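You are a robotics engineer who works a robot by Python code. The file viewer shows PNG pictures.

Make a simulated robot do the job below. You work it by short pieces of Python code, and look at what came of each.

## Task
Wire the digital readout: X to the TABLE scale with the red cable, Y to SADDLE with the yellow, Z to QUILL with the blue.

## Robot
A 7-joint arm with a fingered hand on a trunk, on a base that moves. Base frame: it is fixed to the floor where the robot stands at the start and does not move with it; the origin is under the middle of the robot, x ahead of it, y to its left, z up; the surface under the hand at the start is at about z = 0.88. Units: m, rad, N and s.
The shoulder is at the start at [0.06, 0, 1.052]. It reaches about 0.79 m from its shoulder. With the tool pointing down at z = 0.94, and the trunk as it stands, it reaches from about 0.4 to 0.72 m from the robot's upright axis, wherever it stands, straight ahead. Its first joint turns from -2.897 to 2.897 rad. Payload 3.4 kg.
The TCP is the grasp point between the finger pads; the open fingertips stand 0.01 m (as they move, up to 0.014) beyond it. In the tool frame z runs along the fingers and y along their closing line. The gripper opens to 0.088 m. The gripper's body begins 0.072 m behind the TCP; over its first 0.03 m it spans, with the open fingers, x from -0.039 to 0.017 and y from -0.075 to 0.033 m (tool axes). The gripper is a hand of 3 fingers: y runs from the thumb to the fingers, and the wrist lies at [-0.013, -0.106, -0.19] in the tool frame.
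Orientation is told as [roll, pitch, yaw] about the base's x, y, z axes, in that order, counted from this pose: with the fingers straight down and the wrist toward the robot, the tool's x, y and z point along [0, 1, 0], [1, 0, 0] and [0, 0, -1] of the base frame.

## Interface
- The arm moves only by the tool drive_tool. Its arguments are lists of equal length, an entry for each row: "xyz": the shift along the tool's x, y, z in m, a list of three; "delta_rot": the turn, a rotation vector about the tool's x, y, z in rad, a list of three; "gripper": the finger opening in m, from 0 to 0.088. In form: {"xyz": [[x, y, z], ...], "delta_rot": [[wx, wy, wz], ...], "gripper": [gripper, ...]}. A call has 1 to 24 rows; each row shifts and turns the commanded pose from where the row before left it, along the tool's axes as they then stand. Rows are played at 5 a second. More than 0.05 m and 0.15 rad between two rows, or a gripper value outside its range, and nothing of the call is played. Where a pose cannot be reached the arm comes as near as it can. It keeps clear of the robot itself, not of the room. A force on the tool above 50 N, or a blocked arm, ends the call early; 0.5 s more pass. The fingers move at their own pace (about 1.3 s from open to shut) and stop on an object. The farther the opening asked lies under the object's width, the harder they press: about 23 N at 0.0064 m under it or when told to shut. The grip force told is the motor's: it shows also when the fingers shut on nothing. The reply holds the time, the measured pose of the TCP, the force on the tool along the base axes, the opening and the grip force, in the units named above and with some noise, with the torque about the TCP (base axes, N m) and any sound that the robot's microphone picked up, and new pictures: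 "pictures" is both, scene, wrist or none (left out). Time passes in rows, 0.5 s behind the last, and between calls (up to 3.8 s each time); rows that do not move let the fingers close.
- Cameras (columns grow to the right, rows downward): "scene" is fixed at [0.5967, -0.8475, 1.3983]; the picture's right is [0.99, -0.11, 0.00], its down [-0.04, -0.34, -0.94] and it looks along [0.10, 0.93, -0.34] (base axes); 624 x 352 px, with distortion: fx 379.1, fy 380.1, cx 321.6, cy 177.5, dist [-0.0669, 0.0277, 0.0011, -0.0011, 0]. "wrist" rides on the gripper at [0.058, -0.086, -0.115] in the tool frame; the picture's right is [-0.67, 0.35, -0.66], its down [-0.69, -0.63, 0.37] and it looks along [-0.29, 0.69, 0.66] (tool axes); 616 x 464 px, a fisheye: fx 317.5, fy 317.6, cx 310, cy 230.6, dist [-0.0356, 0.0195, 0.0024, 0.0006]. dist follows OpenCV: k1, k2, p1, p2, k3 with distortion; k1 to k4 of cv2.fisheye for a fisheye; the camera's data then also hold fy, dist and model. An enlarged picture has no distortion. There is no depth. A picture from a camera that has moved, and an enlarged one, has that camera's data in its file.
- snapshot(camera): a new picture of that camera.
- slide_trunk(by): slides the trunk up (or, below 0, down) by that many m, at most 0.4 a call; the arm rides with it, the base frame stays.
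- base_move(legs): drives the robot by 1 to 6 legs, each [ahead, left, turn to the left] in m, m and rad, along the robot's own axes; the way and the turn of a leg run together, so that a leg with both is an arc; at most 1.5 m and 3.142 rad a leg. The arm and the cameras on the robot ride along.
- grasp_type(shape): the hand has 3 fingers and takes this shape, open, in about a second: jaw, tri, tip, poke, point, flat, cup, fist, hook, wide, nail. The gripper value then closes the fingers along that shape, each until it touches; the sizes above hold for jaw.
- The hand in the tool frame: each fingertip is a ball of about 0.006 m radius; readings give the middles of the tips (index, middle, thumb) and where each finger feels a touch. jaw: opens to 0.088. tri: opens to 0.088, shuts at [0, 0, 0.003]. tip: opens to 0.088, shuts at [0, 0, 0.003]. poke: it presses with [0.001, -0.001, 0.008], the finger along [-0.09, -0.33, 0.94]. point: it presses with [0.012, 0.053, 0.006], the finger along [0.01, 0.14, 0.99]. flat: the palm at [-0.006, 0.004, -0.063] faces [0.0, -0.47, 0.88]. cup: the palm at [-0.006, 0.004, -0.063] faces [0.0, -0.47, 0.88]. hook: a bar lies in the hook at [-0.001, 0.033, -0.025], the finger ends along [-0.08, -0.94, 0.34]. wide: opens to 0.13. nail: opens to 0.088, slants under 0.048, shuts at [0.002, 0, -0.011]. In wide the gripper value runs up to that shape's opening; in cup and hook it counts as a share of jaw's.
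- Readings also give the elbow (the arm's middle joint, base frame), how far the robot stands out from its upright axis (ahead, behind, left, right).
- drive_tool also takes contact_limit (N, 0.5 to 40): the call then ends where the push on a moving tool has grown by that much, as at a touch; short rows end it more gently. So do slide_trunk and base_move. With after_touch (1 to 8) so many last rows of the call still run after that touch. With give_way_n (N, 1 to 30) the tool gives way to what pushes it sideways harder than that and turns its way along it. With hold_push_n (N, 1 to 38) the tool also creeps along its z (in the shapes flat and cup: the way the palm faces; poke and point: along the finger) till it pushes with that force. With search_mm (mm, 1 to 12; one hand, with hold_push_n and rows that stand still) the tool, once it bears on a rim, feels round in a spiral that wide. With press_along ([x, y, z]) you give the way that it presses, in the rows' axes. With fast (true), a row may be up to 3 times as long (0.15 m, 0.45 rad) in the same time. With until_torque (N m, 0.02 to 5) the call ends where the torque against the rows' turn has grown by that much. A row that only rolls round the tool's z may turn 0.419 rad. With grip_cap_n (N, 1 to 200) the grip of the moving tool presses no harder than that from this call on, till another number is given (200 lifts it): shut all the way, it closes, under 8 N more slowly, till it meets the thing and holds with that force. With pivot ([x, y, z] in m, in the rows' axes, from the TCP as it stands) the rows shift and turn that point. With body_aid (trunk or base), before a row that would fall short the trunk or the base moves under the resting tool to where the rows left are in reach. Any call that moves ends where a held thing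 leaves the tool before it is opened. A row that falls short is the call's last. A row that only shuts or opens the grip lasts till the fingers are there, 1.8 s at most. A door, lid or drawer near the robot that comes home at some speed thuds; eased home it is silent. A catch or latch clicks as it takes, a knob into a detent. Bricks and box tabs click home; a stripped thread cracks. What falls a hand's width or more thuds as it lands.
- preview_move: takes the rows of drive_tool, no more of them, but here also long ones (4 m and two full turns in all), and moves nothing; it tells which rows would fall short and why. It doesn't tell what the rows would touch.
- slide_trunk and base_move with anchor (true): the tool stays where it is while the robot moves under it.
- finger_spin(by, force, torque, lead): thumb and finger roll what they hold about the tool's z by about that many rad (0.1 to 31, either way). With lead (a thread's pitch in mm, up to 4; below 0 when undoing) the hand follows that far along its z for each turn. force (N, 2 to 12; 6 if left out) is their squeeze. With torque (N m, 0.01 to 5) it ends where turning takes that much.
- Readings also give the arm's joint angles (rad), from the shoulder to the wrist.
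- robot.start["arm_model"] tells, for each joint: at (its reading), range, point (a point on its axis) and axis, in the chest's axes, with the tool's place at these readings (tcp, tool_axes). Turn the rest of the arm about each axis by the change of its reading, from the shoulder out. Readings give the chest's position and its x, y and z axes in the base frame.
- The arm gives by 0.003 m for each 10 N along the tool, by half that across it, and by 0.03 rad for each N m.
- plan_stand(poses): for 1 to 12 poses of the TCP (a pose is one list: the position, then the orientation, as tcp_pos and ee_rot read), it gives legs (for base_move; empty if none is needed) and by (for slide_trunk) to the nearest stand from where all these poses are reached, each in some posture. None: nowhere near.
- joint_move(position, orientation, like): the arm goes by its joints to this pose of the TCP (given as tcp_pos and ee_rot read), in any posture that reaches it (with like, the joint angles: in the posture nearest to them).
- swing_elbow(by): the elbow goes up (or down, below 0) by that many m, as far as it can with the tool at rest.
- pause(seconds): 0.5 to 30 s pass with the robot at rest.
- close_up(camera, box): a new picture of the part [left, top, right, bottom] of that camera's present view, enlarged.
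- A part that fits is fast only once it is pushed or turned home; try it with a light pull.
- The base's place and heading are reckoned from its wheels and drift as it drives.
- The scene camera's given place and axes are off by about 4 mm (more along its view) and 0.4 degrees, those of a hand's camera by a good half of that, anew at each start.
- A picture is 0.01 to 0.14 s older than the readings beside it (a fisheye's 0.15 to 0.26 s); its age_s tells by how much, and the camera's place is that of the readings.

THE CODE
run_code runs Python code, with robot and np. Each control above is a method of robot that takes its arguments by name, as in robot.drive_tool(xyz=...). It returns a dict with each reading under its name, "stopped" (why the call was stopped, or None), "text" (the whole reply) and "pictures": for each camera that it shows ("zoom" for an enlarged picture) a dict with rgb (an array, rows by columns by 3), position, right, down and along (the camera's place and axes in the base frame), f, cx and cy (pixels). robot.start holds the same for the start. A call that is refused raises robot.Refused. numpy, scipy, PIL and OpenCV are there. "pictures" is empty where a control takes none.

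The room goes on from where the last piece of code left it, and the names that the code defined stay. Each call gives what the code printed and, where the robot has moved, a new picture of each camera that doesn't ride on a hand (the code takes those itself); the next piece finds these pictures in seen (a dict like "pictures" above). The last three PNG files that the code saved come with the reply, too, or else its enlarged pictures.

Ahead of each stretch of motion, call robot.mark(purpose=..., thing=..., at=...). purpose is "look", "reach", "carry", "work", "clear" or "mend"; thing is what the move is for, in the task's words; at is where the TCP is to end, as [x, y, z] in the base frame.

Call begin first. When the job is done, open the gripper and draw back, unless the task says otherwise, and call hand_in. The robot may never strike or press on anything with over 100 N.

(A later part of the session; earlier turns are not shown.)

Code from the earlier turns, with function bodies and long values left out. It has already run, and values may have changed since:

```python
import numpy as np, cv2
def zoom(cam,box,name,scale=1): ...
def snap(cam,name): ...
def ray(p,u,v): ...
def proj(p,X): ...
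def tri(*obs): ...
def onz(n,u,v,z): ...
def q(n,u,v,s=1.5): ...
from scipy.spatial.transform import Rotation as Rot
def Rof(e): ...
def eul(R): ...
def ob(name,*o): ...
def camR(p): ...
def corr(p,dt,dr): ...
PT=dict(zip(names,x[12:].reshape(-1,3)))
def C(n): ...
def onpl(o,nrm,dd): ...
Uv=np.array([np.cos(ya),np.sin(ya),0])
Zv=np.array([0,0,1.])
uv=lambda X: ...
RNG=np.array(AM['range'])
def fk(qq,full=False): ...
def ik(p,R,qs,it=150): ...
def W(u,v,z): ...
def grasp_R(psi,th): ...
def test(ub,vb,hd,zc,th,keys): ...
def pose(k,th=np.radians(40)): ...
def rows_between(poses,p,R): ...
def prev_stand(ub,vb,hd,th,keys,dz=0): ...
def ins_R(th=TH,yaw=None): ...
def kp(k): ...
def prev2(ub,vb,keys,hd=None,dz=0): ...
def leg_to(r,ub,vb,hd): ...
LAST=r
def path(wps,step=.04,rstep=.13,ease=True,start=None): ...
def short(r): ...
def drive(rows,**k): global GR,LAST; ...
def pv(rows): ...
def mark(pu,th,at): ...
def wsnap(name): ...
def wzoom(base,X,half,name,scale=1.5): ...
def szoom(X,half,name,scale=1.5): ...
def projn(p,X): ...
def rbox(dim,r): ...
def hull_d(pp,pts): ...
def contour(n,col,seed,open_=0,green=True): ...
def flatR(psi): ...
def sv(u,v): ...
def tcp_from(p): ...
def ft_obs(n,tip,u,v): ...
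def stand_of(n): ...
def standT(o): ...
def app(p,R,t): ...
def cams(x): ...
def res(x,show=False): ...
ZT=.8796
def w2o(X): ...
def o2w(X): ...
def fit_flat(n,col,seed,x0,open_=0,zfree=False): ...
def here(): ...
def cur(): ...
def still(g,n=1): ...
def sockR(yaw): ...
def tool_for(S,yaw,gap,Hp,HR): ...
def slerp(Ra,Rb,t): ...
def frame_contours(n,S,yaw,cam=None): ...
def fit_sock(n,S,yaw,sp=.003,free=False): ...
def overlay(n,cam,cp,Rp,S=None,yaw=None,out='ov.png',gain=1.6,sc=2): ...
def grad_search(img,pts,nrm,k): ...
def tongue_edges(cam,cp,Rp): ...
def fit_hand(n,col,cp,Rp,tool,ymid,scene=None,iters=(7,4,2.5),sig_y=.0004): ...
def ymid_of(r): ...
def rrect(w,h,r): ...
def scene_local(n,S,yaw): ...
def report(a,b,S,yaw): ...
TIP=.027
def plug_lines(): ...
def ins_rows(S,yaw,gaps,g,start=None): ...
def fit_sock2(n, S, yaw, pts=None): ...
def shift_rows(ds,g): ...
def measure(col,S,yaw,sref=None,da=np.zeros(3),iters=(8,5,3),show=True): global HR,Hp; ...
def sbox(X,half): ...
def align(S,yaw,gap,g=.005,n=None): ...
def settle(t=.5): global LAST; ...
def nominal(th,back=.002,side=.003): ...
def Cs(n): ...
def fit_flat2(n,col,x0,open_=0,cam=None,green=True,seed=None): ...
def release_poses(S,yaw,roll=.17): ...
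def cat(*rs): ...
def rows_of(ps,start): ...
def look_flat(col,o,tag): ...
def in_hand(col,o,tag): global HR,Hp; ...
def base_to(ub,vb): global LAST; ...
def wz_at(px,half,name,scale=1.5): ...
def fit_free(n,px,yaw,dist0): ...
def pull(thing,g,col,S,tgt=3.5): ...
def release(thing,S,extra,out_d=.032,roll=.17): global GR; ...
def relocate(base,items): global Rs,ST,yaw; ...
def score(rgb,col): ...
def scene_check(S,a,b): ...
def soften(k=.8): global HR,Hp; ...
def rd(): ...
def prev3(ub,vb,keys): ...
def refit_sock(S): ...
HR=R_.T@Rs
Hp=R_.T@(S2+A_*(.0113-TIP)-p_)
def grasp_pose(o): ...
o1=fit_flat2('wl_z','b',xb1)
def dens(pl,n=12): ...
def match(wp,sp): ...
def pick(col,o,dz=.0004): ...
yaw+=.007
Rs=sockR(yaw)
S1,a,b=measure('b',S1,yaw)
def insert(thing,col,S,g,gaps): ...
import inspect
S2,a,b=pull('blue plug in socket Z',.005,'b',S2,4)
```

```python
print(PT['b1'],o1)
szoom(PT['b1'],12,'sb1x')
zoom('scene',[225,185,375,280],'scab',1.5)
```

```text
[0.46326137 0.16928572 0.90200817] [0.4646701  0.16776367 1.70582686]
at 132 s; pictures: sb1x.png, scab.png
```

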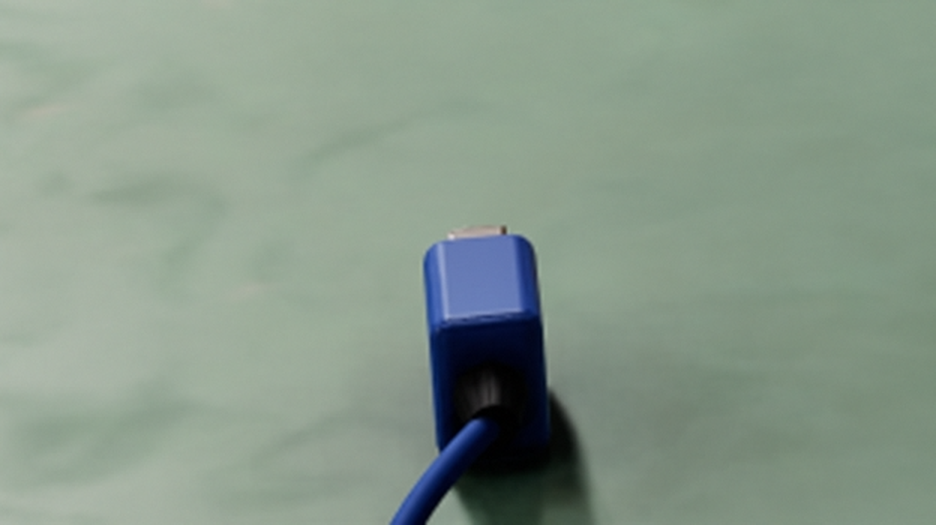

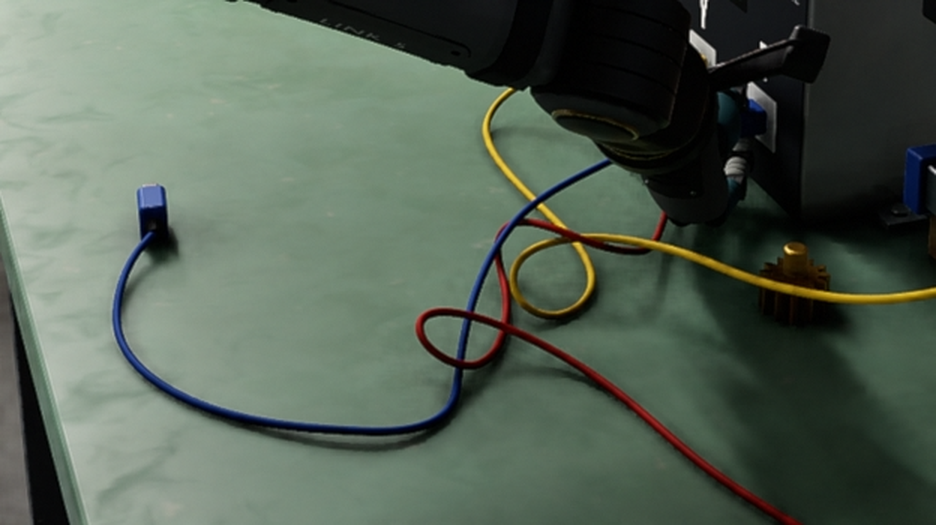

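```python
zoom('scene',[283,232,317,262],'scab2',1.5)
ob=fit_flat2('sb1x','b',o1,9)
print(ob, uv(np.r_[ob[:2],ZT]))
print('Z',uv(S2),'Q',uv(w2o(PT['Q'])))
```

```text
sb1x [0.4644 0.1674] deg 96.4 [-0.9 -0.4  0.2]
[0.46441449 0.16741694 1.68196312] [0.4922 0.0381 0.8796]
Z [ 0.8147 -0.0327  0.9247] Q [ 0.8128 -0.2337  1.0646]
at 132 s; pictures: scab2.png
```

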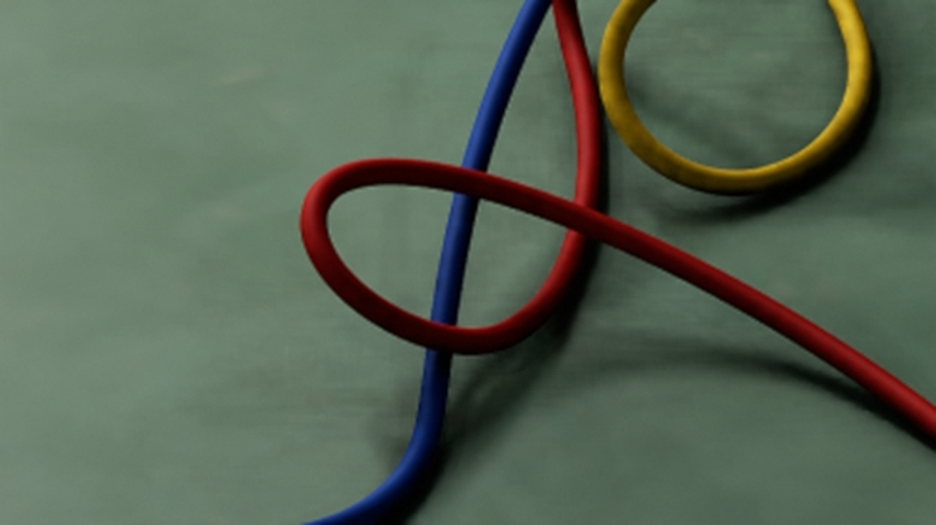

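```python
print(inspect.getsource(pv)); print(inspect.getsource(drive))
st0=cur();rel,out=release_poses(S2,yaw,.17);pr,Rr,_=rel[-1]
pe=pr+out*.032+W(-.014,-.012,.025)
print('after release',uv(pe))
gp,gR=grasp_pose(ob);pd=flatR(ob[2])[:,0];hov=gp+Zv*.04-pd*.022
print('hover',uv(hov),np.degrees(Rot.from_matrix(Rr.T@gR).magnitude()))
GR=.026
wps=[(W(.735,-.088,1.0),slerp(Rr,gR,.12),.026),(W(.60,-.045,1.0),slerp(Rr,gR,.62),.026),(hov,gR,.026)]
rows=path(wps,start=(pe,Rr));print(len(rows['xyz']))
GR=.022
rows0=cat(rows_of(rel,st0),path([(pr+out*.032,Rr,.024),(pe,Rr,.026)],step=.022,start=(pr,Rr)));print(len(rows0['xyz']))
pv(cat(rows0,rows))
```

```text
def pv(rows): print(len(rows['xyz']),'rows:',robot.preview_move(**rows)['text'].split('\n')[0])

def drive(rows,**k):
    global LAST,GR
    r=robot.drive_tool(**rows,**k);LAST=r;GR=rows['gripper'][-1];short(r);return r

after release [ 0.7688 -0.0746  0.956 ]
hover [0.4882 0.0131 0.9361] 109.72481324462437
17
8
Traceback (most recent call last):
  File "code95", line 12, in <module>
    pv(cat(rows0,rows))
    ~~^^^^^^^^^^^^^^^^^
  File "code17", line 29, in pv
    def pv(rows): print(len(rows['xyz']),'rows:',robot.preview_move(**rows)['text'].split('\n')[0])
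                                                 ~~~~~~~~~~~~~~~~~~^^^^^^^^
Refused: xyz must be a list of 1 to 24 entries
at 132 s; pictures: none, as the robot has not moved
```

```python
def pvp(poses,g=.026):
    p_,R_=cur();xyz,dr=rows_between(poses,p_,R_)
    print(robot.preview_move(xyz=xyz,delta_rot=dr,gripper=[g]*len(xyz))['text'][:700])
SQ=w2o(PT['Q'])
pq,Rq=tool_for(SQ,yaw,.007,Hp,HR)
print(uv(pq))
poses=[(pe,Rr)]+[(w_[0],w_[1]) for w_ in wps]+[(gp,gR),(gp+Zv*.045,gR),(W(.58,-.07,1.03),slerp(gR,Rq,.4)),(W(.70,-.19,1.065),slerp(gR,Rq,.85)),(pq,Rq),(pq+Rs[:,0]*.03,Rq)]
pvp(poses)
```

```text
[ 0.7746 -0.2366  1.0651]
would fall short: row 4, 5, 6 (row 4: the arm would meet the robot's body; short by 0.045 m and 0.227 rad; another posture of the arm reaches the last pose; with body_aid the robot looks for a place from which the rows are in reach)
fingertips at the last pose, as now bent (base frame): [[0.845, -0.013, 1.053], [0.833, -0.008, 1.053], [0.841, -0.012, 1.076]]
at 132 s; pictures: scene
```

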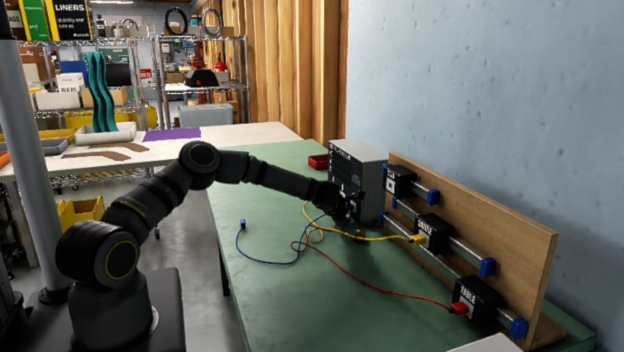

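```python
import types
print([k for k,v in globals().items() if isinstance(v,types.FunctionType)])
print(robot.start['arm_model'])
print(LAST['text'])
```

```text
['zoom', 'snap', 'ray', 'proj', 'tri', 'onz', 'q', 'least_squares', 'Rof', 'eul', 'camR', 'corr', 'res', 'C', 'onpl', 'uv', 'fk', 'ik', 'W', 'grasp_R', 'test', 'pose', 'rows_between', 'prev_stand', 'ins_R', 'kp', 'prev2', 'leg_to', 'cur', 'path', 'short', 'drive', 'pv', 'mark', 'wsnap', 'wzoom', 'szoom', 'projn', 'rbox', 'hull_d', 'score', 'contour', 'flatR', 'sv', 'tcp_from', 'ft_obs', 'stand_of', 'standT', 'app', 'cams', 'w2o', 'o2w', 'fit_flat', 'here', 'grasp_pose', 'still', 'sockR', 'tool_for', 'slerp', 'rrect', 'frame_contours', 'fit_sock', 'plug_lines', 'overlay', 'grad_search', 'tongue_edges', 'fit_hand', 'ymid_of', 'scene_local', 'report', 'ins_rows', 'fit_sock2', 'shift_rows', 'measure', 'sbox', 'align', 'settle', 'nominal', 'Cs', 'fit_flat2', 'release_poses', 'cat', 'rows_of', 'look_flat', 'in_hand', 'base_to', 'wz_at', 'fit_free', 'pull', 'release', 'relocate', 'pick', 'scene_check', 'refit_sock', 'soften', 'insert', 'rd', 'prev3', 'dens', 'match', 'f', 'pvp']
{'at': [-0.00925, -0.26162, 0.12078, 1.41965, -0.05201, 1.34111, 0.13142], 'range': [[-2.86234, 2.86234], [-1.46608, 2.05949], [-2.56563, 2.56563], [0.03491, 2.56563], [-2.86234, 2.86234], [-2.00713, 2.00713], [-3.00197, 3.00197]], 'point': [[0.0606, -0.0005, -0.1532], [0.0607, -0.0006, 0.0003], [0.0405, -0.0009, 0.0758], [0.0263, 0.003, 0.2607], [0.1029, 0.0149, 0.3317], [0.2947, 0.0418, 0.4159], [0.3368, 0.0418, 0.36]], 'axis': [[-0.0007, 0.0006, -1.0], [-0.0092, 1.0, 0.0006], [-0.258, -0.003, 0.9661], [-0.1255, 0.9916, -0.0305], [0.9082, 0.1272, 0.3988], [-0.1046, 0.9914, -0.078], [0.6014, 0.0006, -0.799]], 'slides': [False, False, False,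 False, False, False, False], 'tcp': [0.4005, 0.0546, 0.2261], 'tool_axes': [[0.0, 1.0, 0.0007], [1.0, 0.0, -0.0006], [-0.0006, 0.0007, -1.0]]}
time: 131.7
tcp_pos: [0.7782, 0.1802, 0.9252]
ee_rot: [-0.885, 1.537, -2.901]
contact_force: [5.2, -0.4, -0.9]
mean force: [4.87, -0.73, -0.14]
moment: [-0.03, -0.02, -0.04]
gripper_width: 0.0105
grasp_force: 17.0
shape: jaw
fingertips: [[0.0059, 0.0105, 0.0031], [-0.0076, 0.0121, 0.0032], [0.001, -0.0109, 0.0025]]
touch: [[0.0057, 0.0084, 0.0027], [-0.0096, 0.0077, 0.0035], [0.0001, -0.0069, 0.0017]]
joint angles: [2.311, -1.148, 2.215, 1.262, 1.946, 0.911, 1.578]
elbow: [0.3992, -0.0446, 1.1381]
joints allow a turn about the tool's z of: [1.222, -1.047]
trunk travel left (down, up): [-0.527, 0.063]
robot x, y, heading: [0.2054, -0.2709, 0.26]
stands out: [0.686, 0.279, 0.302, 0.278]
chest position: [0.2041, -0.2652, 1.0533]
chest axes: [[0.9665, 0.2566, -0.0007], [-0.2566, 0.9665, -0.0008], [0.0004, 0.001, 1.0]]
at 132 s; pictures: none, as the robot has not moved
```

```python
cp=np.array(LAST['chest position']);CR=np.array(LAST['chest axes']).T
qn=np.array(LAST['joint angles'])
def tochest(p,R): return CR.T@(p-cp),CR.T@R
print(fk(qn)[0],tochest(*cur())[0])
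def follow(qs,poses,start=None):
    pp,RR=cur() if start is None else start;qq=np.array(qs)
    for p,R in poses:
        for t in np.linspace(.1,1,10): qq,e=ik(*tochest(pp+(p-pp)*t,slerp(RR,R,t)),qq,40)
        pp,RR=p,R;pts=fk(qq,True)[2];print('  %.3f'%e,qq.round(2),'elbow',uv(CR@pts[3]+cp),'wrist',uv(CR@pts[5]+cp))
    return qq
follow(qn,poses)
rng=np.random.default_rng(0);sol=[]
for i in range(150):
    qq,e=ik(*tochest(hov,gR),rng.uniform(RNG[:,0],RNG[:,1]))
    if e<5e-4: sol.append(qq)
sol=np.array(sol);sol=sol[np.argsort(sol[:,0])]
for s in sol[::3]:
    pts=fk(s,True)[2];print(s.round(2),'elbow',uv(CR@pts[3]+cp),'dist %.2f'%np.abs(s-qn).max())
```

```text
[ 0.66965192  0.28274731 -0.12634617] [ 0.6675505   0.2812602  -0.12760129]
  0.000 [ 2.17 -1.01  2.07  1.48  1.76  0.94  1.58] elbow [ 0.3437 -0.1409  1.1783] wrist [ 0.639  -0.1889  1.0882]
  0.000 [ 2.03 -0.87  1.94  1.65  1.67  0.95  1.35] elbow [ 0.3097 -0.1411  1.2119] wrist [ 0.6053 -0.2029  1.1317]
  0.000 [ 1.35 -0.73  1.61  2.17  1.79  0.68  0.31] elbow [ 0.1834 -0.1339  1.2475] wrist [ 0.4721 -0.1623  1.1314]
  0.000 [ 0.88 -1.09  1.61  2.42  2.26  0.63 -0.35] elbow [ 0.0679 -0.1099  1.1733] wrist [ 0.3622 -0.105   1.0686]
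  0.000 [ 0.95 -1.2   1.76  2.34  2.43  0.62 -0.36] elbow [ 0.0742 -0.0905  1.1409] wrist [ 0.3657 -0.0833  1.0286]
  0.000 [ 0.9  -1.05  1.63  2.34  2.2   0.56 -0.3 ] elbow [ 0.0736 -0.1112  1.1809] wrist [ 0.3657 -0.0833  1.0736]
  0.000 [ 1.21 -0.57  1.41  2.25  1.65  0.72  0.34] elbow [ 0.1718 -0.1724  1.2762] wrist [ 0.4594 -0.1993  1.157 ]
  0.000 [ 2.17 -0.59  1.87  1.81  1.55  1.17  1.13] elbow [ 0.3015 -0.2033  1.2641] wrist [ 0.5756 -0.3271  1.1795]
  0.000 [ 2.57 -0.81  2.05  1.41  1.65  1.34  1.5 ] elbow [ 0.3731 -0.2303  1.2205] wrist [ 0.6469 -0.374   1.1755]
  0.000 [ 2.68 -0.91  2.09  1.22  1.68  1.35  1.58] elbow [ 0.3944 -0.243   1.1998] wrist [ 0.6768 -0.3745  1.1754]
[-2.66 -0.76 -1.69  2.42  0.9  -0.89 -0.23] elbow [ 0.3649 -0.3671  1.2386] dist 4.97
[-2.63 -1.14 -1.6   2.42  0.84 -1.14 -0.48] elbow [ 0.4095 -0.3994  1.1618] dist 4.94
[-2.27  1.31 -1.58  2.42 -0.91 -0.78  2.97] elbow [ 0.0545 -0.0947  1.1217] dist 4.58
[-2.27  1.34 -1.59  2.42 -0.91 -0.8   3.  ] elbow [ 0.0531 -0.0929  1.1126] dist 4.58
[-2.24  1.79 -1.67  2.42 -0.85 -1.11 -2.98] elbow [ 0.0579 -0.0887  0.9997] dist 4.55
[-2.22  0.71 -1.44  2.42  2.49  0.39 -0.84] elbow [ 0.1105 -0.1516  1.2478] dist 4.53
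[-2.2   2.06 -1.74  2.42  2.37  1.28  0.34] elbow [ 0.0791 -0.1021  0.9365] dist 4.51
[-2.15  0.49 -1.33  2.42  2.86  0.3  -1.36] elbow [ 0.1452 -0.1834  1.2793] dist 4.46
[-1.92  0.27 -1.07  2.42 -2.86  0.3  -2.07] elbow [ 0.1877 -0.221   1.3004] dist 4.81
[-1.8   0.22 -0.94  2.42  0.39 -0.32  0.92] elbow [ 0.198  -0.2301  1.3032] dist 4.11
[-1.25  0.14 -0.38  2.42  0.59 -0.37  0.64] elbow [ 0.2216 -0.2504  1.3068] dist 3.56
[-0.84  0.13  0.03  2.42 -2.48  0.4  -2.61] elbow [ 0.2326 -0.2597  1.3071] dist 4.43
[-0.2   0.17  0.69  2.42  0.76 -0.46  0.37] elbow [ 0.2522 -0.2763  1.3056] dist 2.51
[-0.02  0.2   0.88  2.42  0.79 -0.49  0.31] elbow [ 0.2614 -0.284   1.304 ] dist 2.33
[ 0.26  0.32  1.17  2.42 -2.28  0.58 -3.  ] elbow [ 0.288 -0.306  1.296] dist 4.58
[ 0.27  0.33  1.18  2.42 -2.28  0.58 -3.  ] elbow [ 0.2889 -0.3068  1.2957] dist 4.58
[ 0.33  0.39  1.25  2.42  0.88 -0.63  0.07] elbow [ 0.3017 -0.3172  1.2898] dist 1.98
[ 0.45  0.64  1.41  2.42 -2.23  0.8   3.  ] elbow [ 0.3451 -0.3519  1.2594] dist 4.18
[ 0.45  0.64  1.41  2.42 -2.23  0.8   3.  ] elbow [ 0.3451 -0.3519  1.2594] dist 4.18
[ 0.45  0.64  1.41  2.42 -2.23  0.8   3.  ] elbow [ 0.3451 -0.3519  1.2594] dist 4.18
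[ 0.5   1.67  1.65  2.42  0.65 -1.46 -0.83] elbow [ 0.4303 -0.4075  1.03  ] dist 2.82
[ 0.51  1.11  1.54  2.42  0.85 -1.12 -0.46] elbow [ 0.4073 -0.398   1.1672] dist 2.26
[ 0.51  1.38  1.59  2.42  0.77 -1.29 -0.63] elbow [ 0.4255 -0.4089  1.1042] dist 2.52
[ 0.88 -1.34  1.56  2.42 -0.91 -0.8   3.  ] elbow [ 0.0531 -0.0929  1.1126] dist 2.86
[ 0.88 -1.11  1.6   2.42  2.25  0.65 -0.33] elbow [ 0.066  -0.1079  1.1681] dist 1.91
[ 0.88 -1.47  1.53  2.42  2.24  0.89 -0.05] elbow [ 0.0505 -0.0885  1.0822] dist 1.63
[ 0.94 -0.63  1.73  2.42  2.6   0.36 -1.  ] elbow [ 0.1222 -0.1624  1.2602] dist 2.58
[ 0.99 -0.49  1.81  2.42  2.86  0.3  -1.36] elbow [ 0.1452 -0.1834  1.2793] dist 2.94
[ 1.25 -0.25  2.1   2.42 -2.83  0.31 -2.11] elbow [ 0.1905 -0.2235  1.3012] dist 4.78
[ 1.29 -0.24  2.14  2.42 -2.8   0.31 -2.15] elbow [ 0.1935 -0.2261  1.3021] dist 4.74
[ 2.83 -0.16 -2.57  2.42  0.74 -0.45  0.41] elbow [ 0.2478 -0.2726  1.3062] dist 4.78
[ 2.86 -0.16 -2.53  2.42 -2.4   0.45 -2.74] elbow [ 0.249  -0.2735  1.3061] dist 4.75
at 132 s; pictures: none, as the robot has not moved
```

```python
def pvp(poses,g=.026,tag=''):
    p_,R_=cur();xyz,dr=rows_between(poses,p_,R_)
    t=robot.preview_move(xyz=xyz,delta_rot=dr,gripper=[g]*len(xyz))['text'].split('\n')[0];print(tag,len(xyz),t[:170])
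def fine(poses,n,start):
    o=[];pp,RR=start
    for p,R in poses:
        for t in np.arange(1,n+1)/n: o.append((pp+(p-pp)*t,slerp(RR,R,t)))
        pp,RR=p,R
    return o
A=[(pe,Rr)]
pvp(A+fine([(w_[0],w_[1]) for w_ in wps]+[(gp,gR)],5,A[0]),tag='fine')
for z in(1.0,1.08,1.15):
  for k1,k2 in((.12,.62),(.5,1),(0.05,.3)):
    for dv in (0,-.1):
      pvp(A+fine([(W(.735,-.088,1.0),slerp(Rr,gR,k1*.5)),(W(.62,-.045+dv,z),slerp(Rr,gR,k2)),(hov+Zv*.03,gR),(gp,gR)],3,A[0]),tag=str((z,k2,dv)))
```

```text
fine 21 would fall short: row 15, 16, 17, 18, 19, 20, 21 (row 15: the arm would meet the robot's body; short by 0.019 m and 0.105 rad; another posture of the arm reaches the last
(1.0, 0.62, 0) 13 would fall short: row 10, 11, 12, 13 (row 10: the arm would meet the robot's body; short by 0.037 m and 0.175 rad; another posture of the arm reaches the last pose; with 
(1.0, 0.62, -0.1) 13 would fall short: row 9, 10, 11, 12, 13 (row 9: the arm would meet the robot's body; short by 0.03 m and 0.105 rad; another posture of the arm reaches the last pose; with
(1.0, 1, 0) 13 would fall short: row 10, 12, 13 (row 10: the arm would meet the robot's body; short by 0.025 m and 0.0 rad; another posture of the arm reaches the last pose; with body_a
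(1.0, 1, -0.1) 13 would fall short: row 10, 12, 13 (row 10: the arm would meet the robot's body; short by 0.009 m and 0.0 rad; another posture of the arm reaches the last pose; with body_a
(1.0, 0.3, 0) 13 would fall short: row 10, 11, 12, 13 (row 10: the arm would meet the robot's body; short by 0.032 m and 0.314 rad; another posture of the arm reaches the last pose; with 
(1.0, 0.3, -0.1) 13 would fall short: row 9, 11, 12, 13 (row 9: the arm would meet the robot's body; short by 0.014 m and 0.087 rad; another posture of the arm reaches the last pose; with bo
(1.08, 0.62, 0) 13 every row is in reach
(1.08, 0.62, -0.1) 13 would fall short: row 10, 11, 12, 13 (row 10: the arm would meet the robot's body; short by 0.049 m and 0.157 rad; another posture of the arm reaches the last pose; with 
(1.08, 1, 0) 13 every row is in reach
(1.08, 1, -0.1) 13 every row is in reach
(1.08, 0.3, 0) 13 every row is in reach
(1.08, 0.3, -0.1) 13 would fall short: row 10, 11, 12, 13 (row 10: the arm would meet the robot's body; short by 0.042 m and 0.244 rad; another posture of the arm reaches the last pose; with 
(1.15, 0.62, 0) 13 every row is in reach
(1.15, 0.62, -0.1) 13 would fall short: row 10, 11, 12, 13 (row 10: the arm would meet the robot's body; short by 0.036 m and 0.087 rad; another posture of the arm reaches the last pose; with 
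(1.15, 1, 0) 13 every row is in reach
(1.15, 1, -0.1) 13 would fall short: row 10, 12, 13 (row 10: the arm would meet the robot's body; short by 0.046 m and 0.0 rad; another posture of the arm reaches the last pose; with body_a
(1.15, 0.3, 0) 13 every row is in reach
(1.15, 0.3, -0.1) 13 would fall short: row 10, 11, 12, 13 (row 10: the arm would meet the robot's body; short by 0.032 m and 0.157 rad; another posture of the arm reaches the last pose; with
at 132 s; pictures: scene
```

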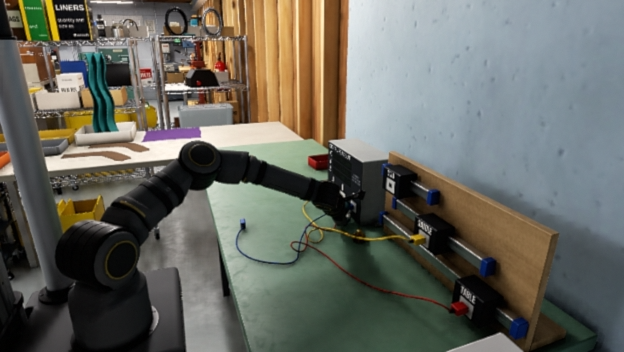

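```python
SZ=S2.copy()
r=release('blue plug in socket Z',S2,extra=lambda p,R:[(p+W(-.014,-.012,.025),R,.026)],out_d=.032,roll=.17)
snap('wrist','wrelZ')
szoom(PT['Z'] if 'Z' in PT else o2w(S2),26,'sZ')
```

```text
8 rows: every row is in reach
t 133.8 stopped None | tcp [0.7606, 0.1325, 0.9565] uv [ 0.7685 -0.0742  0.9565] rot [0.462, 1.397, -1.552] | F(uvz) [-0.5  0.1  0.1] M [0.0, 0.01, -0.02] | w 0.0243 gf 0.0
   fingertips: [[0.0051, 0.0193, 0.0035], [-0.0082, 0.0176, 0.0034], [-0.0004, -0.0188, 0.0011]]
   joint angles: [2.182, -1.016, 2.066, 1.463, 1.751, 0.949, 1.588]
   joints allow a turn about the tool's z of: [1.92, -1.047]
at 134 s; pictures: scene, wrelZ.png, sZ.png
```

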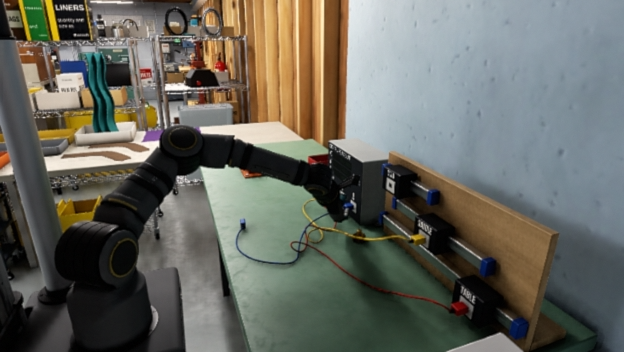

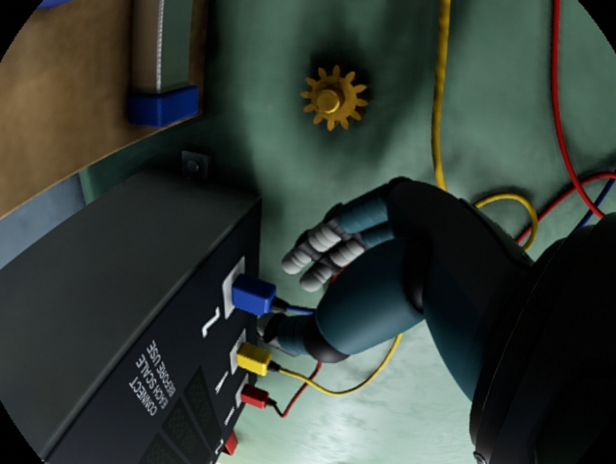

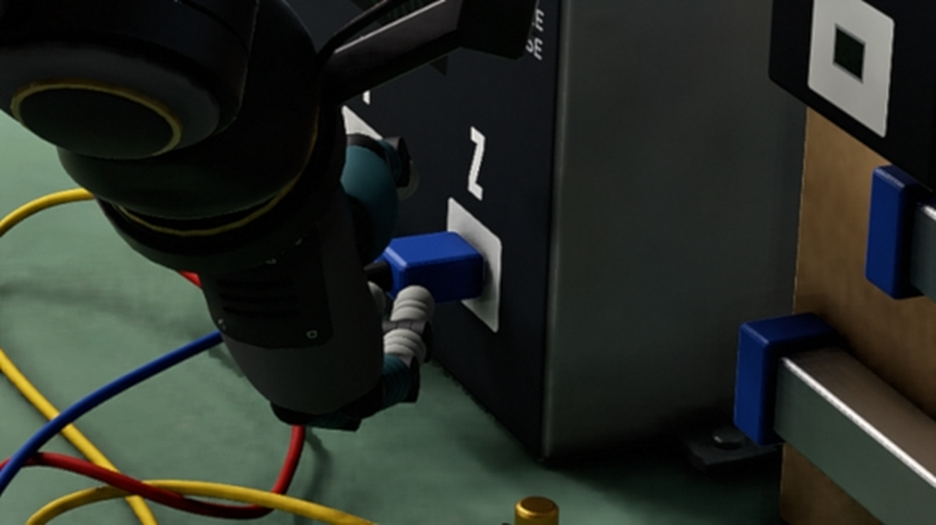

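```python
GR=.026
p0_,R0_=cur()
def ext(rows,poses,last):
    xyz,dr=rows_between(poses,*last);return cat(rows,dict(xyz=xyz,delta_rot=dr,gripper=[.026]*len(xyz)))
cands={}
for z in(1.02,1.05,1.08):
  for k1,k2 in((.12,.62),(.2,.85),(0.06,.4)):
    for uvv in((.62,-.045),(.60,-.01)):
      w_=[(W(.735,-.085,1.0),slerp(R0_,gR,k1),.026),(W(uvv[0],uvv[1],z),slerp(R0_,gR,k2),.026),(hov,gR,.026)]
      rows=path(w_,step=.042,rstep=.135);cands[(z,k2,uvv)]=rows
      rr=ext(rows,[(gp,gR),(gp+Zv*.045,gR),(W(.58,-.07,1.03),slerp(gR,Rq,.4)),(pq,Rq)],(hov,gR))
      if len(rr['xyz'])>24: print('long',z,k2,uvv,len(rr['xyz']));continue
      print(z,k2,uvv,len(rows['xyz']),robot.preview_move(**rr)['text'].split('\n')[0][:130])
```

```text
1.02 0.62 (0.62, -0.045) 16 would fall short: row 15, 16, 17, 18 (row 15: the arm would meet the robot's body; short by 0.009 m and 0.035 rad; another posture
1.02 0.62 (0.6, -0.01) 16 would fall short: row 19 (row 19: joint 7 at its end (1 is at the shoulder); short by 0.04 m and 0.209 rad; another posture of the
1.02 0.85 (0.62, -0.045) 18 would fall short: row 18, 19, 20 (row 18: the arm would meet the robot's body; short by 0.014 m and 0.017 rad; another posture of 
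1.02 0.85 (0.6, -0.01) 18 would fall short: row 17, 18, 19, 20 (row 17: the arm would meet the robot's body; short by 0.022 m and 0.035 rad; another posture
1.02 0.4 (0.62, -0.045) 17 would fall short: row 20 (row 20: joint 7 at its end (1 is at the shoulder); short by 0.042 m and 0.209 rad; another posture of th
1.02 0.4 (0.6, -0.01) 17 would fall short: row 20 (row 20: joint 7 at its end (1 is at the shoulder); short by 0.042 m and 0.209 rad; another posture of th
1.05 0.62 (0.62, -0.045) 16 would fall short: row 19 (row 19: joint 7 at its end (1 is at the shoulder); short by 0.04 m and 0.209 rad; another posture of the
1.05 0.62 (0.6, -0.01) 16 every row is in reach
1.05 0.85 (0.62, -0.045) 19 would fall short: row 22 (row 22: joint 7 at its end (1 is at the shoulder); short by 0.041 m and 0.209 rad; another posture of th
1.05 0.85 (0.6, -0.01) 18 would fall short: row 21 (row 21: joint 7 at its end (1 is at the shoulder); short by 0.041 m and 0.209 rad; another posture of th
1.05 0.4 (0.62, -0.045) 17 every row is in reach
1.05 0.4 (0.6, -0.01) 17 would fall short: row 20 (row 20: joint 7 at its end (1 is at the shoulder); short by 0.042 m and 0.209 rad; another posture of th
1.08 0.62 (0.62, -0.045) 17 every row is in reach
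1.08 0.62 (0.6, -0.01) 16 would fall short: row 19 (row 19: joint 7 at its end (1 is at the shoulder); short by 0.041 m and 0.209 rad; another posture of th
1.08 0.85 (0.62, -0.045) 19 every row is in reach
1.08 0.85 (0.6, -0.01) 19 would fall short: row 22 (row 22: joint 7 at its end (1 is at the shoulder); short by 0.042 m and 0.209 rad; another posture of th
1.08 0.4 (0.62, -0.045) 17 every row is in reach
1.08 0.4 (0.6, -0.01) 17 would fall short: row 20 (row 20: joint 7 at its end (1 is at the shoulder); short by 0.042 m and 0.209 rad; another posture of th
at 134 s; pictures: scene
```

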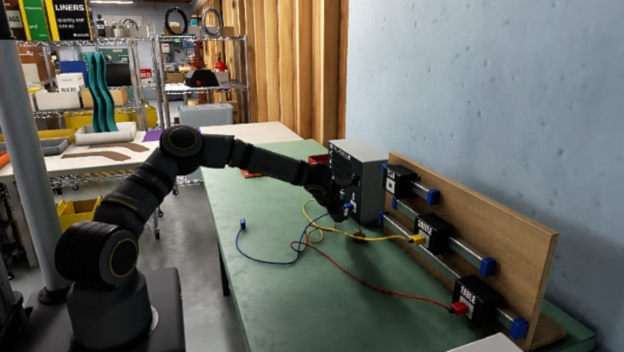

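```python
for z in(1.04,1.06,1.08,1.10):
  for uvv in((.62,-.03),(.62,-.045),(.62,-.06),(.645,-.045)):
    o_=''
    for k1,k2 in((0.06,.4),(.09,.5),(.12,.62),(.15,.72)):
      w_=[(W(.735,-.085,1.0),slerp(R0_,gR,k1),.026),(W(uvv[0],uvv[1],z),slerp(R0_,gR,k2),.026),(hov,gR,.026)]
      rows=path(w_,step=.042,rstep=.135);cands[(z,k2,uvv)]=rows
      rr=ext(rows,[(gp,gR),(gp+Zv*.045,gR),(W(.58,-.07,1.03),slerp(gR,Rq,.4)),(pq,Rq)],(hov,gR))
      t=robot.preview_move(**rr)['text'].split('\n')[0]
      o_+=' OK ' if 'every' in t else ' j7 ' if 'joint 7' in t else ' bd ' if 'body;' in t else ' ?? '
    print(z,uvv,o_)
```

```text
1.04 (0.62, -0.03)  j7  OK  j7  bd 
1.04 (0.62, -0.045)  OK  j7  j7  bd 
1.04 (0.62, -0.06)  OK  OK  bd  bd 
1.04 (0.645, -0.045)  OK  bd  bd  bd 
1.06 (0.62, -0.03)  OK  OK  OK  j7 
1.06 (0.62, -0.045)  OK  OK  j7  OK 
1.06 (0.62, -0.06)  OK  OK  OK  OK 
1.06 (0.645, -0.045)  OK  j7  j7  bd 
1.08 (0.62, -0.03)  OK  OK  j7  OK 
1.08 (0.62, -0.045)  OK  OK  OK  OK 
1.08 (0.62, -0.06)  OK  OK  OK  OK 
1.08 (0.645, -0.045)  OK  j7  j7  j7 
1.1 (0.62, -0.03)  OK  OK  OK  OK 
1.1 (0.62, -0.045)  OK  OK  OK  OK 
1.1 (0.62, -0.06)  OK  OK  OK  OK 
1.1 (0.645, -0.045)  OK  OK  j7  j7
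at 134 s; pictures: scene
```

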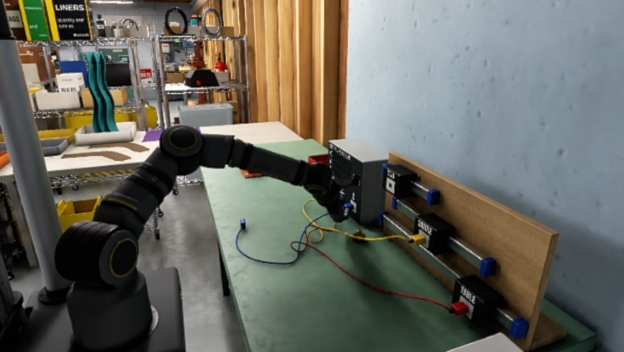

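```python
rows=cands[(1.08,.5,(.62,-.06))]
p,R=cur();cu=[]
for x,w in zip(rows['xyz'],rows['delta_rot']):
    p=p+R@np.array(x);R=R@Rot.from_rotvec(w).as_matrix();cu.append(uv(p+R@np.array([.058,-.086,-.115]))[0])
print('camera u now',uv(p0_+R0_@np.array([.058,-.086,-.115])),'max on way',max(cu))
assert max(cu)<=uv(p0_+R0_@np.array([.058,-.086,-.115]))[0]+.003
rows=cat(rows,still(.026,2));pv(rows)
mark('reach','second plug of the blue cable',gp)
r=drive(rows)
ob2=look_flat('b',ob,'wb1')
```

```text
camera u now [ 0.7395 -0.1841  1.0637] max on way 0.7307
18 rows: every row is in reach
t 138.1 stopped None | tcp [0.4672, 0.1459, 0.9358] uv [0.4892 0.0166 0.9358] rot [0.74, -0.003, 0.116] | F(uvz) [0.1 0.4 0. ] M [0.03, -0.02, -0.01] | w 0.0243 gf 0.1
   mean force: [0.04, -0.41, 0.06]
   fingertips: [[0.0051, 0.0193, 0.0035], [-0.0082, 0.0176, 0.0034], [-0.0004, -0.0188, 0.0011]]
   joint angles: [-0.098, 0.206, 0.791, 2.402, 0.759, -0.478, 0.34]
   joints allow a turn about the tool's z of: [0.175, -6.283]
wb1_z [0.4629 0.1674] deg 96.5 [-44.1   0.2   0.9]
tcp rel plug (along, up, toward fingers) mm [-21.9  45.5   0.7] yaw diff -0.1
at 138 s; pictures: scene, wb1.png, wb1_z.png
```

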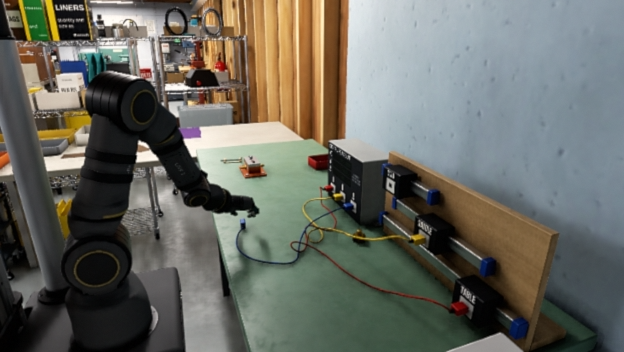

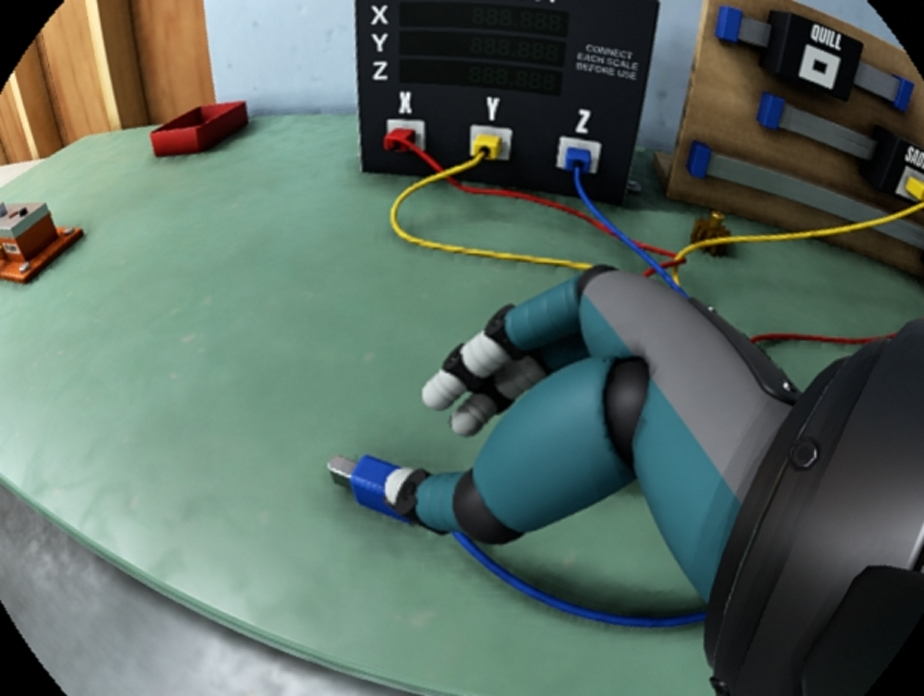

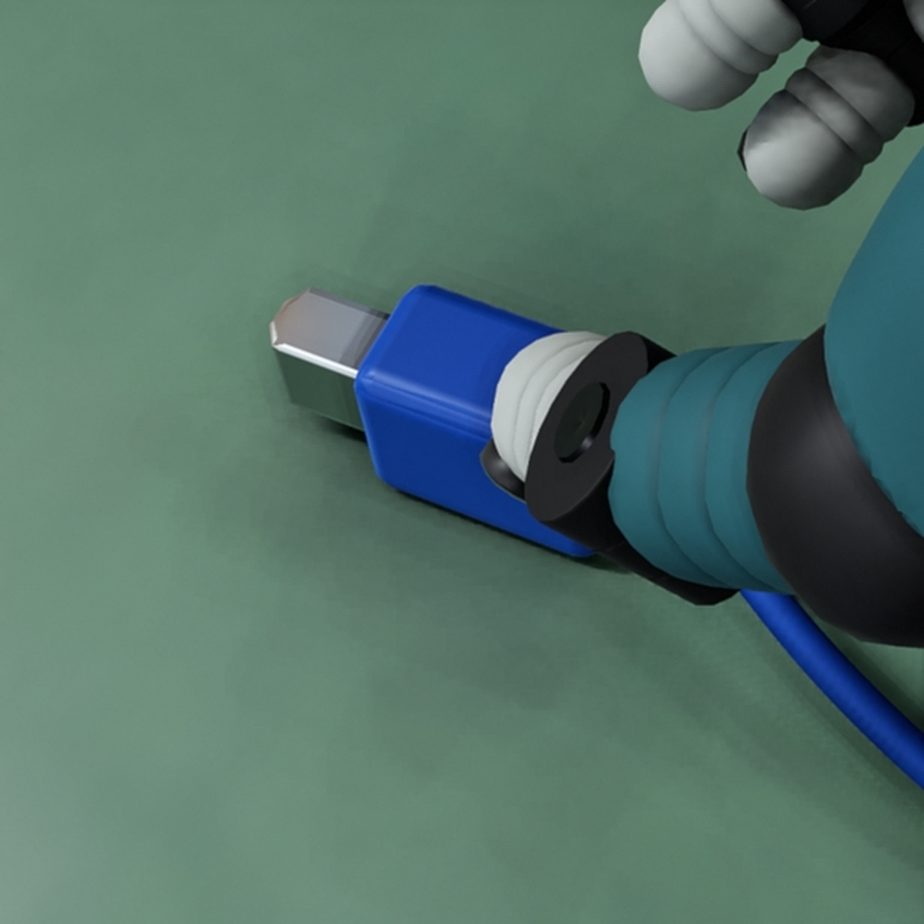

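```python
gp,gR=grasp_pose(ob2);GR=.026
cp=np.array(LAST['chest position']);CR=np.array(LAST['chest axes']).T;qn=np.array(LAST['joint angles'])
Hn,HRn=nominal() if nominal.__code__.co_argcount==0 else (Hp,HR)
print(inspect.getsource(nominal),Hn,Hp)
pq,Rq=tool_for(SQ,yaw,.007,Hp,HR)
carry=lambda pq,Rq,gp,gR,k1=.4,k2=.9:[(gp+Zv*.045,gR,.005),(W(.58,-.07,1.03),slerp(gR,Rq,k1),.005),(pq-Rs[:,0]*.05+Rs[:,1]*-.012,slerp(gR,Rq,k2),.005),(pq,Rq,.005)]
for k1,k2 in((.25,.9),(.4,.95),(.55,1)):
    rows=path(carry(pq,Rq,gp,gR,k1,k2),start=(gp,gR),step=.042,rstep=.135)
    xyz,dr=rows_between([(gp,gR)],*cur());rr=cat(dict(xyz=xyz,delta_rot=dr,gripper=[.026]),ext(rows,[(pq+Rs[:,0]*.03,Rq)],(pq,Rq)));pv(rr)
follow(qn,[(gp,gR)]+[w_[:2] for w_ in carry(pq,Rq,gp,gR)])
```

```text
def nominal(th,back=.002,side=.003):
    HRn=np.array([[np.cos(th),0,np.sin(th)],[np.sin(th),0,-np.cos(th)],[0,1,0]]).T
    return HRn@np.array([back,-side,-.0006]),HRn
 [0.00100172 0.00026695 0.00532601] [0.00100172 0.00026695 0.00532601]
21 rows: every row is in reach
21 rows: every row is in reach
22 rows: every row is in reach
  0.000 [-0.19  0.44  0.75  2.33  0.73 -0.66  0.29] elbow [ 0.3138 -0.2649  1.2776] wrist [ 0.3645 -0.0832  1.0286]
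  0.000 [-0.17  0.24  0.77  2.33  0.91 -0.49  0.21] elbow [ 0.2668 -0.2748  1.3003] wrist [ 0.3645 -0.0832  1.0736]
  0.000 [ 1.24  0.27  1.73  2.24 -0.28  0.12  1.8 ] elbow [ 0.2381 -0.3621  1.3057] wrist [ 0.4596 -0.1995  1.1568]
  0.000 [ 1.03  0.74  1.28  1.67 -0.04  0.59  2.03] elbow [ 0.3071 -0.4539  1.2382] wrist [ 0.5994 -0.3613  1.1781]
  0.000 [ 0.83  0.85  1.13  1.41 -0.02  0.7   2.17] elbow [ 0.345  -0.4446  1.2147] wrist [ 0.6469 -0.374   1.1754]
at 138 s; pictures: scene
```

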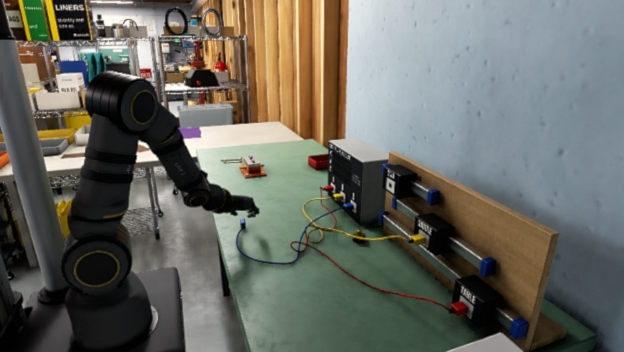

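```python
mark('reach','second plug of the blue cable',gp)
pick('b',ob2)
ob3=look_flat('b',ob2,'wb1b')
```

```text
zerr 0.0003589007430915281
t 139.5 stopped None | tcp [0.4649, 0.1641, 0.8959] uv [0.4918 0.0348 0.8959] rot [0.732, 0.001, 0.113] | F(uvz) [-0.1  0.4  1.1] M [-0.01, 0.03, 0.01] | w 0.0243 gf 0.1
   mean force: [-0.36, -0.01, 0.03]
   fingertips: [[0.0051, 0.0193, 0.0035], [-0.0082, 0.0176, 0.0034], [-0.0004, -0.0188, 0.0011]]
   joint angles: [-0.187, 0.44, 0.745, 2.328, 0.728, -0.646, 0.295]
   joints allow a turn about the tool's z of: [5.236, -6.283]
wb1b_z [0.4629 0.1686] deg 97.4 [-1.3  0.2  1.3]
tcp rel plug (along, up, toward fingers) mm [-3.5  5.9 -0.2] yaw diff 0.7
at 140 s; pictures: scene, wb1b.png, wb1b_z.png
```

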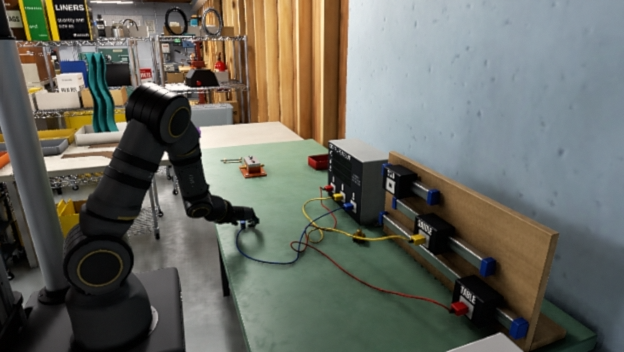

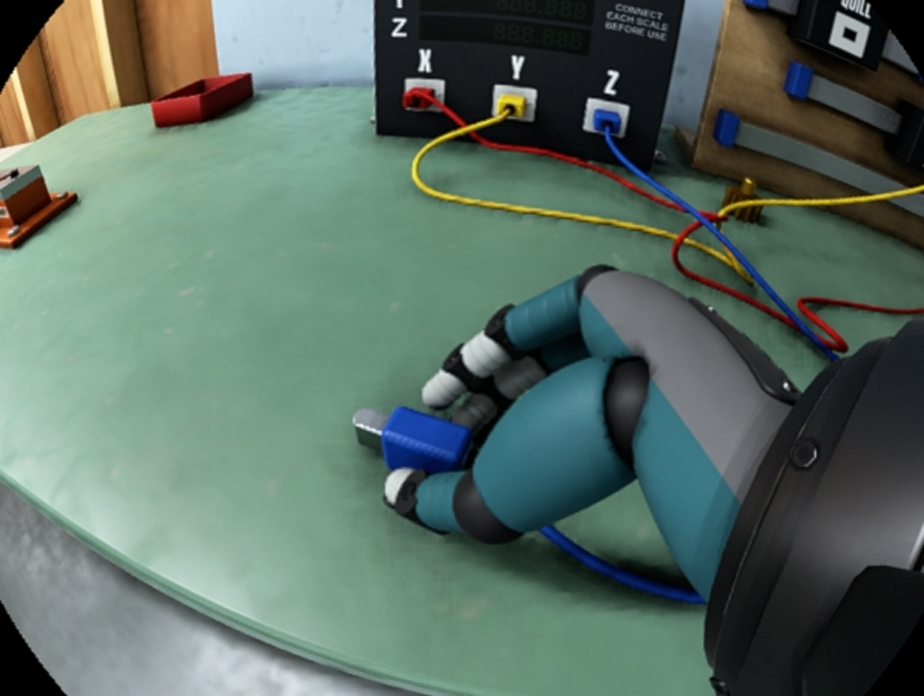

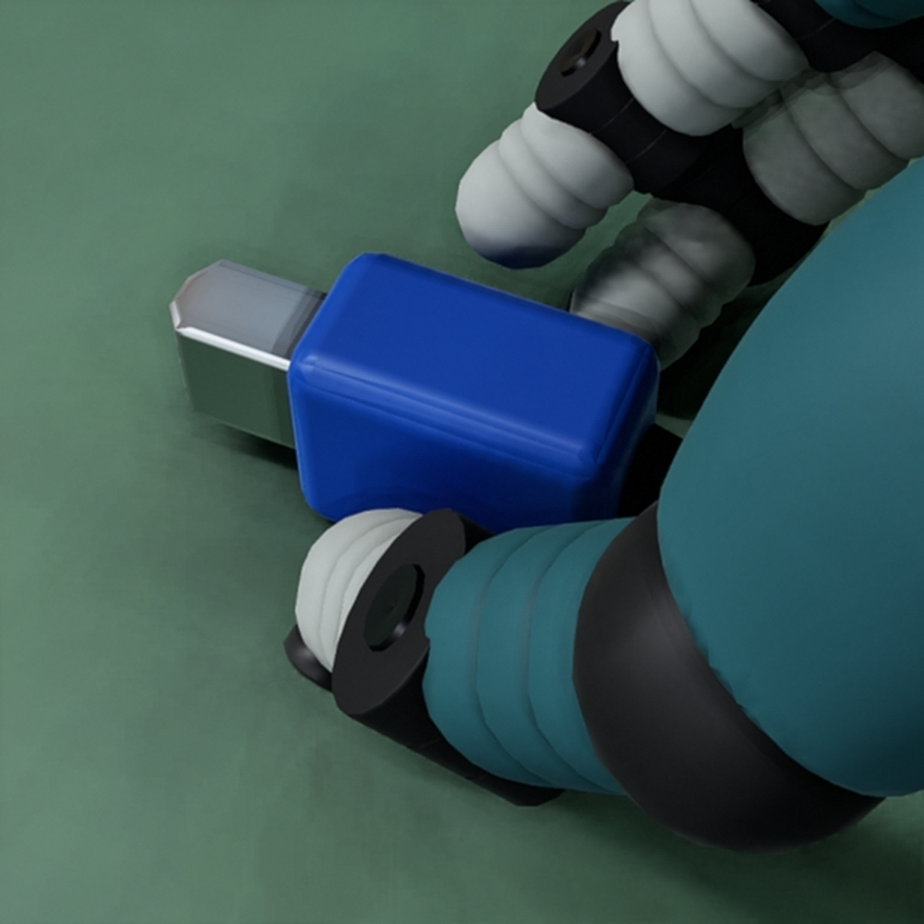

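```python
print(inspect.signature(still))
r=drive(still(.005),grip_cap_n=17)
in_hand('b',ob3,'wb1c')
```

```text
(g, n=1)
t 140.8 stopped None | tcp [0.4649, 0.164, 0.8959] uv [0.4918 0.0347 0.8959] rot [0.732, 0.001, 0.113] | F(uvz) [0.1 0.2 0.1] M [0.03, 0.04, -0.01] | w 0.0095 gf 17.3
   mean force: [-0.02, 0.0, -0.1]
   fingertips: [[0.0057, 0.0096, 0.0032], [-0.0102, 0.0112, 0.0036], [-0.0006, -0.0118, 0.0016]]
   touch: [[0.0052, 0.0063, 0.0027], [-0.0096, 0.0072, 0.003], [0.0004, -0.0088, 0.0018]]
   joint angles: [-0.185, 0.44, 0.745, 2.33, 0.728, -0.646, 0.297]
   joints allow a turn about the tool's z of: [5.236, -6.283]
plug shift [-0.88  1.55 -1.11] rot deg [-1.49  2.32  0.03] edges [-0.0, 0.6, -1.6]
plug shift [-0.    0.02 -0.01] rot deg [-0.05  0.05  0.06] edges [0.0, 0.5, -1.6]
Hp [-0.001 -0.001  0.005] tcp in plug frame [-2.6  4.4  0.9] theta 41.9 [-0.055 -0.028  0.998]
at 141 s; pictures: scene, wb1c.png, wb1c_z.png, ov.png
```

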